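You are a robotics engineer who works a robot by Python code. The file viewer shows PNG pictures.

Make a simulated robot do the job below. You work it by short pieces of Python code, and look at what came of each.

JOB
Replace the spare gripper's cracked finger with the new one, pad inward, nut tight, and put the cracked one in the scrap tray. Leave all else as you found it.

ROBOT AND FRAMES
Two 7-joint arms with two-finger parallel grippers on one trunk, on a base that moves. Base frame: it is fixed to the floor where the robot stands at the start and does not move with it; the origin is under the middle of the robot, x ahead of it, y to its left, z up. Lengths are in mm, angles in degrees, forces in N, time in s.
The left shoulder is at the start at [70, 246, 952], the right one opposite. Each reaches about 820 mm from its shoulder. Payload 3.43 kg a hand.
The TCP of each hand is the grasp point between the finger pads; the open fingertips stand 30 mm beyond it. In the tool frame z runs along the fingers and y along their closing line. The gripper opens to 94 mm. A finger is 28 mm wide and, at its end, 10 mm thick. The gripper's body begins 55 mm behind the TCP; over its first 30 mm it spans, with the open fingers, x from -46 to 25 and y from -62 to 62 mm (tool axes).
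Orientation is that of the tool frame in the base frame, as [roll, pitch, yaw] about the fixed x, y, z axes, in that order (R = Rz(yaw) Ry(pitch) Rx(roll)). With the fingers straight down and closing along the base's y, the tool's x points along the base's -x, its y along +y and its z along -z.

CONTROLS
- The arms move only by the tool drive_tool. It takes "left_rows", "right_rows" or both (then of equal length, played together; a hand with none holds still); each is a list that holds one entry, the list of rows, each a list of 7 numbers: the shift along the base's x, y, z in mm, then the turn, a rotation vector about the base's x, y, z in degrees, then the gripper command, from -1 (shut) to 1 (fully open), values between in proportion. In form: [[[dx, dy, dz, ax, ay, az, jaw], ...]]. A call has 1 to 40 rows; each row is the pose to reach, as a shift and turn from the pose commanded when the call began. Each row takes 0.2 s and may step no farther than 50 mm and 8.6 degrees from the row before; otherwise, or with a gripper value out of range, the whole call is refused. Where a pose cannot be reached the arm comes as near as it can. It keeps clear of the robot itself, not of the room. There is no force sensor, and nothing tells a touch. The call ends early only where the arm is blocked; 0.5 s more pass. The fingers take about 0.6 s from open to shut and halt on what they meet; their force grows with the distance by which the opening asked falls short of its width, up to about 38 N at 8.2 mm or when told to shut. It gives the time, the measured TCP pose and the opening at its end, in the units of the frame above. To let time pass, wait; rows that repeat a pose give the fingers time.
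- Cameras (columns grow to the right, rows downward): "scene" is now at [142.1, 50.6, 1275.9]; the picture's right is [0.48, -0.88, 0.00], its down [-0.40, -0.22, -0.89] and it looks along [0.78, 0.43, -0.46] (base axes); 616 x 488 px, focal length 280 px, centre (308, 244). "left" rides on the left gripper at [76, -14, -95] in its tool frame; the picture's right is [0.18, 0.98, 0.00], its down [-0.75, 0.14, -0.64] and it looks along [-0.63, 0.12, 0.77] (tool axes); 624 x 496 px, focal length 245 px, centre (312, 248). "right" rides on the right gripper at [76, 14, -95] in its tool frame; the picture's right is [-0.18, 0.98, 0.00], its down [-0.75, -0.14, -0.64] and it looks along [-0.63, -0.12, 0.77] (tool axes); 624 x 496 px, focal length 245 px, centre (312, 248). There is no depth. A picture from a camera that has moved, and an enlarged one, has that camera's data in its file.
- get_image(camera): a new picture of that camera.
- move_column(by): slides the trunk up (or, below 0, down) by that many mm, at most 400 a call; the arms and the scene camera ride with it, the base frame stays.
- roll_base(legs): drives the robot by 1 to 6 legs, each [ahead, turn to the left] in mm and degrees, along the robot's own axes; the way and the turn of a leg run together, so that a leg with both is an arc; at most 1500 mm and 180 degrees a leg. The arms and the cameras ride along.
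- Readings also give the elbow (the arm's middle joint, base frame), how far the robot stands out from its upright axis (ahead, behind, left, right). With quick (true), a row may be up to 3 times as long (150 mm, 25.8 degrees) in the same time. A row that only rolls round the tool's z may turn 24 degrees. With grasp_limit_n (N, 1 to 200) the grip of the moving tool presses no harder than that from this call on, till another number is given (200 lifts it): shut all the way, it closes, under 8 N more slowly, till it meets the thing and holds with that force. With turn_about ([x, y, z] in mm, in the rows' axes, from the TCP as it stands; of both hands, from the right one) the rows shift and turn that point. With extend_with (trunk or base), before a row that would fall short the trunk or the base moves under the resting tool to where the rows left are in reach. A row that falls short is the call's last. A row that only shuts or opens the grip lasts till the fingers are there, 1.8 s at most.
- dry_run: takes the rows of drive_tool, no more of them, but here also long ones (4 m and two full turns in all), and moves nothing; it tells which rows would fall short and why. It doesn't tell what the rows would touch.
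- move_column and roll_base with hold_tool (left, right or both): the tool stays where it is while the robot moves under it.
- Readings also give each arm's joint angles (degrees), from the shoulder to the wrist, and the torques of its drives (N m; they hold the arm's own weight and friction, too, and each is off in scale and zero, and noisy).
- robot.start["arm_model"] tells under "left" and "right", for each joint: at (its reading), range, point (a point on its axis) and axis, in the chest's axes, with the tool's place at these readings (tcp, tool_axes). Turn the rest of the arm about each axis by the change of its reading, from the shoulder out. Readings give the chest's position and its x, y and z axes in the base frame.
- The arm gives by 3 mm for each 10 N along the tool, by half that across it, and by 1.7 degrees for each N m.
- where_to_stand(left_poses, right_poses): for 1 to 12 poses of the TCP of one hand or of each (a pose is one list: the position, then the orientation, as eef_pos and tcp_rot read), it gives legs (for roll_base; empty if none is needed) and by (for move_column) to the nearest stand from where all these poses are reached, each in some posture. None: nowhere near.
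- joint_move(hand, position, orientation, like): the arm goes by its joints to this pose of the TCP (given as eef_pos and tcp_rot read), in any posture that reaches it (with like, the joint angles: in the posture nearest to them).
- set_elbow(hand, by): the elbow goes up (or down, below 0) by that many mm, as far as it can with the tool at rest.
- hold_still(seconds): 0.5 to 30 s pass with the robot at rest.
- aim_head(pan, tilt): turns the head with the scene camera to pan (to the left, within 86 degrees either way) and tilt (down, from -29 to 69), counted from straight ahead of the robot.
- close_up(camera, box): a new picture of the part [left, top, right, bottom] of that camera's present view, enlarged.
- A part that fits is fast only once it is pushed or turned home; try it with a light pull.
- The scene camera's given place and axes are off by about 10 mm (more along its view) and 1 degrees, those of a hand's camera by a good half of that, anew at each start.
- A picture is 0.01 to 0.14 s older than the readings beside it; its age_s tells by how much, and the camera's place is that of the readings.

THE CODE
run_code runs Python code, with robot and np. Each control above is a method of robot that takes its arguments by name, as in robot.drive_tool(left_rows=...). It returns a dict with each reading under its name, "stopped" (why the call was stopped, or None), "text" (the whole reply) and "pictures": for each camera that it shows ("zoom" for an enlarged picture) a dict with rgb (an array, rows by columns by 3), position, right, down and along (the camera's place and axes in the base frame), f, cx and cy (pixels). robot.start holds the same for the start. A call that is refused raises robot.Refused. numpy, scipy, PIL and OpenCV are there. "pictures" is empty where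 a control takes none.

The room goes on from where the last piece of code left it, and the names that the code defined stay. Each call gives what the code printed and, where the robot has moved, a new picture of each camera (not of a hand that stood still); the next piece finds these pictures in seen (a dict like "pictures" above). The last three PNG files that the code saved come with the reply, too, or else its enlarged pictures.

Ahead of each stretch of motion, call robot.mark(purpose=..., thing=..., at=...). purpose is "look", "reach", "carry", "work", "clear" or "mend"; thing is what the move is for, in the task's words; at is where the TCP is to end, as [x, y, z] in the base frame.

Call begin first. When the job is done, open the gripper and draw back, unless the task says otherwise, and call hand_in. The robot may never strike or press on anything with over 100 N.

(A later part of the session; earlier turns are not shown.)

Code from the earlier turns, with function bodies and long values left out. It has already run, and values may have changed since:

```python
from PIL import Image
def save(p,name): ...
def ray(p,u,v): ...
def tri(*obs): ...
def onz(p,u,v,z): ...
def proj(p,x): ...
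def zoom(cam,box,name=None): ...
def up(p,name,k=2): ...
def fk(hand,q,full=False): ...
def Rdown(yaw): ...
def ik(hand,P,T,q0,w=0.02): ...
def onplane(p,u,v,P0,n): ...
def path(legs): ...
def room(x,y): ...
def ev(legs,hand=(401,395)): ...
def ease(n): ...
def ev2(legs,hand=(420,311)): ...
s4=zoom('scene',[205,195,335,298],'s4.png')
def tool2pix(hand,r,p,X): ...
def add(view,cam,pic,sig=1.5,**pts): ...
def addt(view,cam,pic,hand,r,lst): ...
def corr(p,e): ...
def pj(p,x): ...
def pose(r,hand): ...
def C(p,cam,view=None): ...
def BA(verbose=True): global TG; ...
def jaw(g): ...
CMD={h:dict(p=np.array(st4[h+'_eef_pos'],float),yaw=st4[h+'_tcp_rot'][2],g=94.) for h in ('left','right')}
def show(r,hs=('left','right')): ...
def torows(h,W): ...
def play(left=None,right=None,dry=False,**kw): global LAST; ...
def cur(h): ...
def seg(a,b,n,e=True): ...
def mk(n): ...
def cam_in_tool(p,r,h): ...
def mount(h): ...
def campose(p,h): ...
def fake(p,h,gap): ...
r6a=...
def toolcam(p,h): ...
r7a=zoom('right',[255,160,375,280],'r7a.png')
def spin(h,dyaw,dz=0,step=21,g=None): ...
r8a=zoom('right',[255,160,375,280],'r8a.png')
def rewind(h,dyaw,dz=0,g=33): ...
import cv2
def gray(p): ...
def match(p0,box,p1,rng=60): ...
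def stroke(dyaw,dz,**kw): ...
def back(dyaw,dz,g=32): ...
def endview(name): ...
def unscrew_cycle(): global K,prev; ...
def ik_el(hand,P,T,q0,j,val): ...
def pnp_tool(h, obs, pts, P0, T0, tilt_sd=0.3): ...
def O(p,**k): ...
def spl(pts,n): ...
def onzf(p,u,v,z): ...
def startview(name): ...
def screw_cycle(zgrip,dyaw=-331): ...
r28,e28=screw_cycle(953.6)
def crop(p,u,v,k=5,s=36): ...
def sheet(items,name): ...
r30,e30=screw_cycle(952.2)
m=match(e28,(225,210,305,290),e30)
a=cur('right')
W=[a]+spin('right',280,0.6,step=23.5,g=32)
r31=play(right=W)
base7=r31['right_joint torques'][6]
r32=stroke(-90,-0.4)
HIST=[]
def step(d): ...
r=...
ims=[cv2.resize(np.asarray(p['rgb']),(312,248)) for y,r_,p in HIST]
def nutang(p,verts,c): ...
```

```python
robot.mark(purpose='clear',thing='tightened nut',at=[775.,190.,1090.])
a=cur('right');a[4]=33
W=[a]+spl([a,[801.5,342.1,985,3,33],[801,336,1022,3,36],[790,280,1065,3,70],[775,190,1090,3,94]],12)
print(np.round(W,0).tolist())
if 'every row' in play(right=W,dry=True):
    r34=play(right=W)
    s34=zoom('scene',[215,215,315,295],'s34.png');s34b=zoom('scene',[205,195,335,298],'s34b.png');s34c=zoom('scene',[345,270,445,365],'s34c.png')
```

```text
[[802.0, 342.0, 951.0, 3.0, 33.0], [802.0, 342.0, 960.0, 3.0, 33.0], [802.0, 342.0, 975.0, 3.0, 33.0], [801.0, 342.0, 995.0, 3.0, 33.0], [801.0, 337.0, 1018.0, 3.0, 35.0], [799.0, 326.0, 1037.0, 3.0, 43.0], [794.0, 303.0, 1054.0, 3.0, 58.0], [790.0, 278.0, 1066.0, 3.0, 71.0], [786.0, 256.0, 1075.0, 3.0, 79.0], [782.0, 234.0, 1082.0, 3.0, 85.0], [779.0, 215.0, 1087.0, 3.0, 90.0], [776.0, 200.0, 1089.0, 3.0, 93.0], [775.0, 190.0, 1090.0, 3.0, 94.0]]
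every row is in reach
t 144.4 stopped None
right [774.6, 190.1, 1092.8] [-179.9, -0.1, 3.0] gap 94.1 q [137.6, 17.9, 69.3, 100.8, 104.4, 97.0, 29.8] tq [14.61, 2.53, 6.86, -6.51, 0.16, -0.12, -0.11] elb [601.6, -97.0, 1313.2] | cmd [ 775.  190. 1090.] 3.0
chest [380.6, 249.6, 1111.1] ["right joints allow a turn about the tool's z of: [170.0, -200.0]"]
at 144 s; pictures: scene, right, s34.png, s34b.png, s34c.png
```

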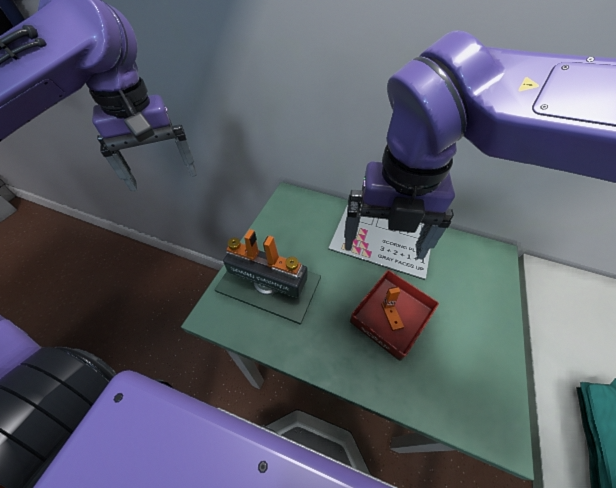

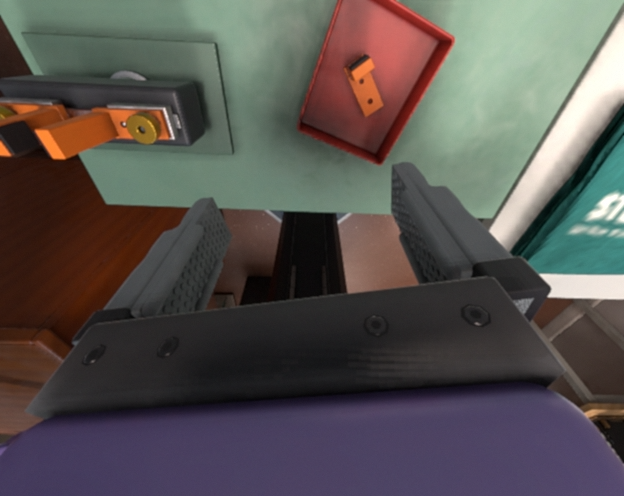

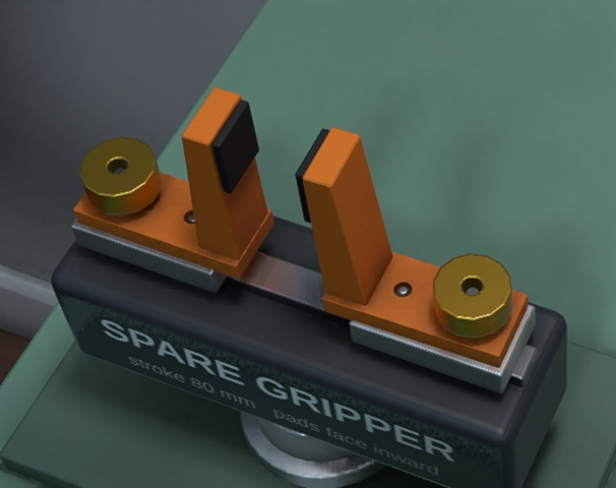

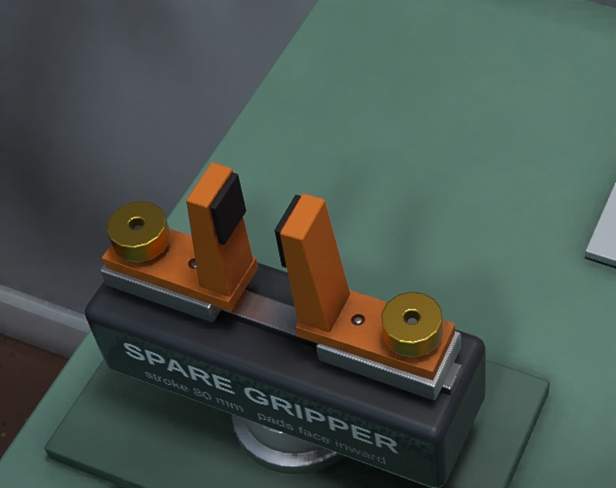

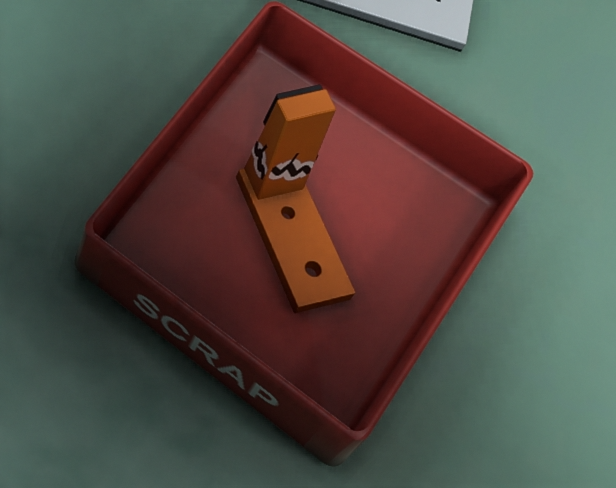

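```python
for nm,b in dict(nut=(378,290,445,360),slide=(330,365,470,400),othernut=(104,198,172,266),tip=(272,190,330,245),plate=(500,360,560,420)).items(): print(nm,match(s4,b,s34b))
```

```text
nut (0.8, -0.9, 0.98)
slide (0.7, -0.8, 0.96)
othernut (0.4, -0.9, 0.91)
tip (0.0, 0.4, 0.97)
plate (0.8, -0.9, 0.98)
at 144 s; pictures: none, as the robot has not moved
```

Request:
hand_in()

```text
Handed in.
```

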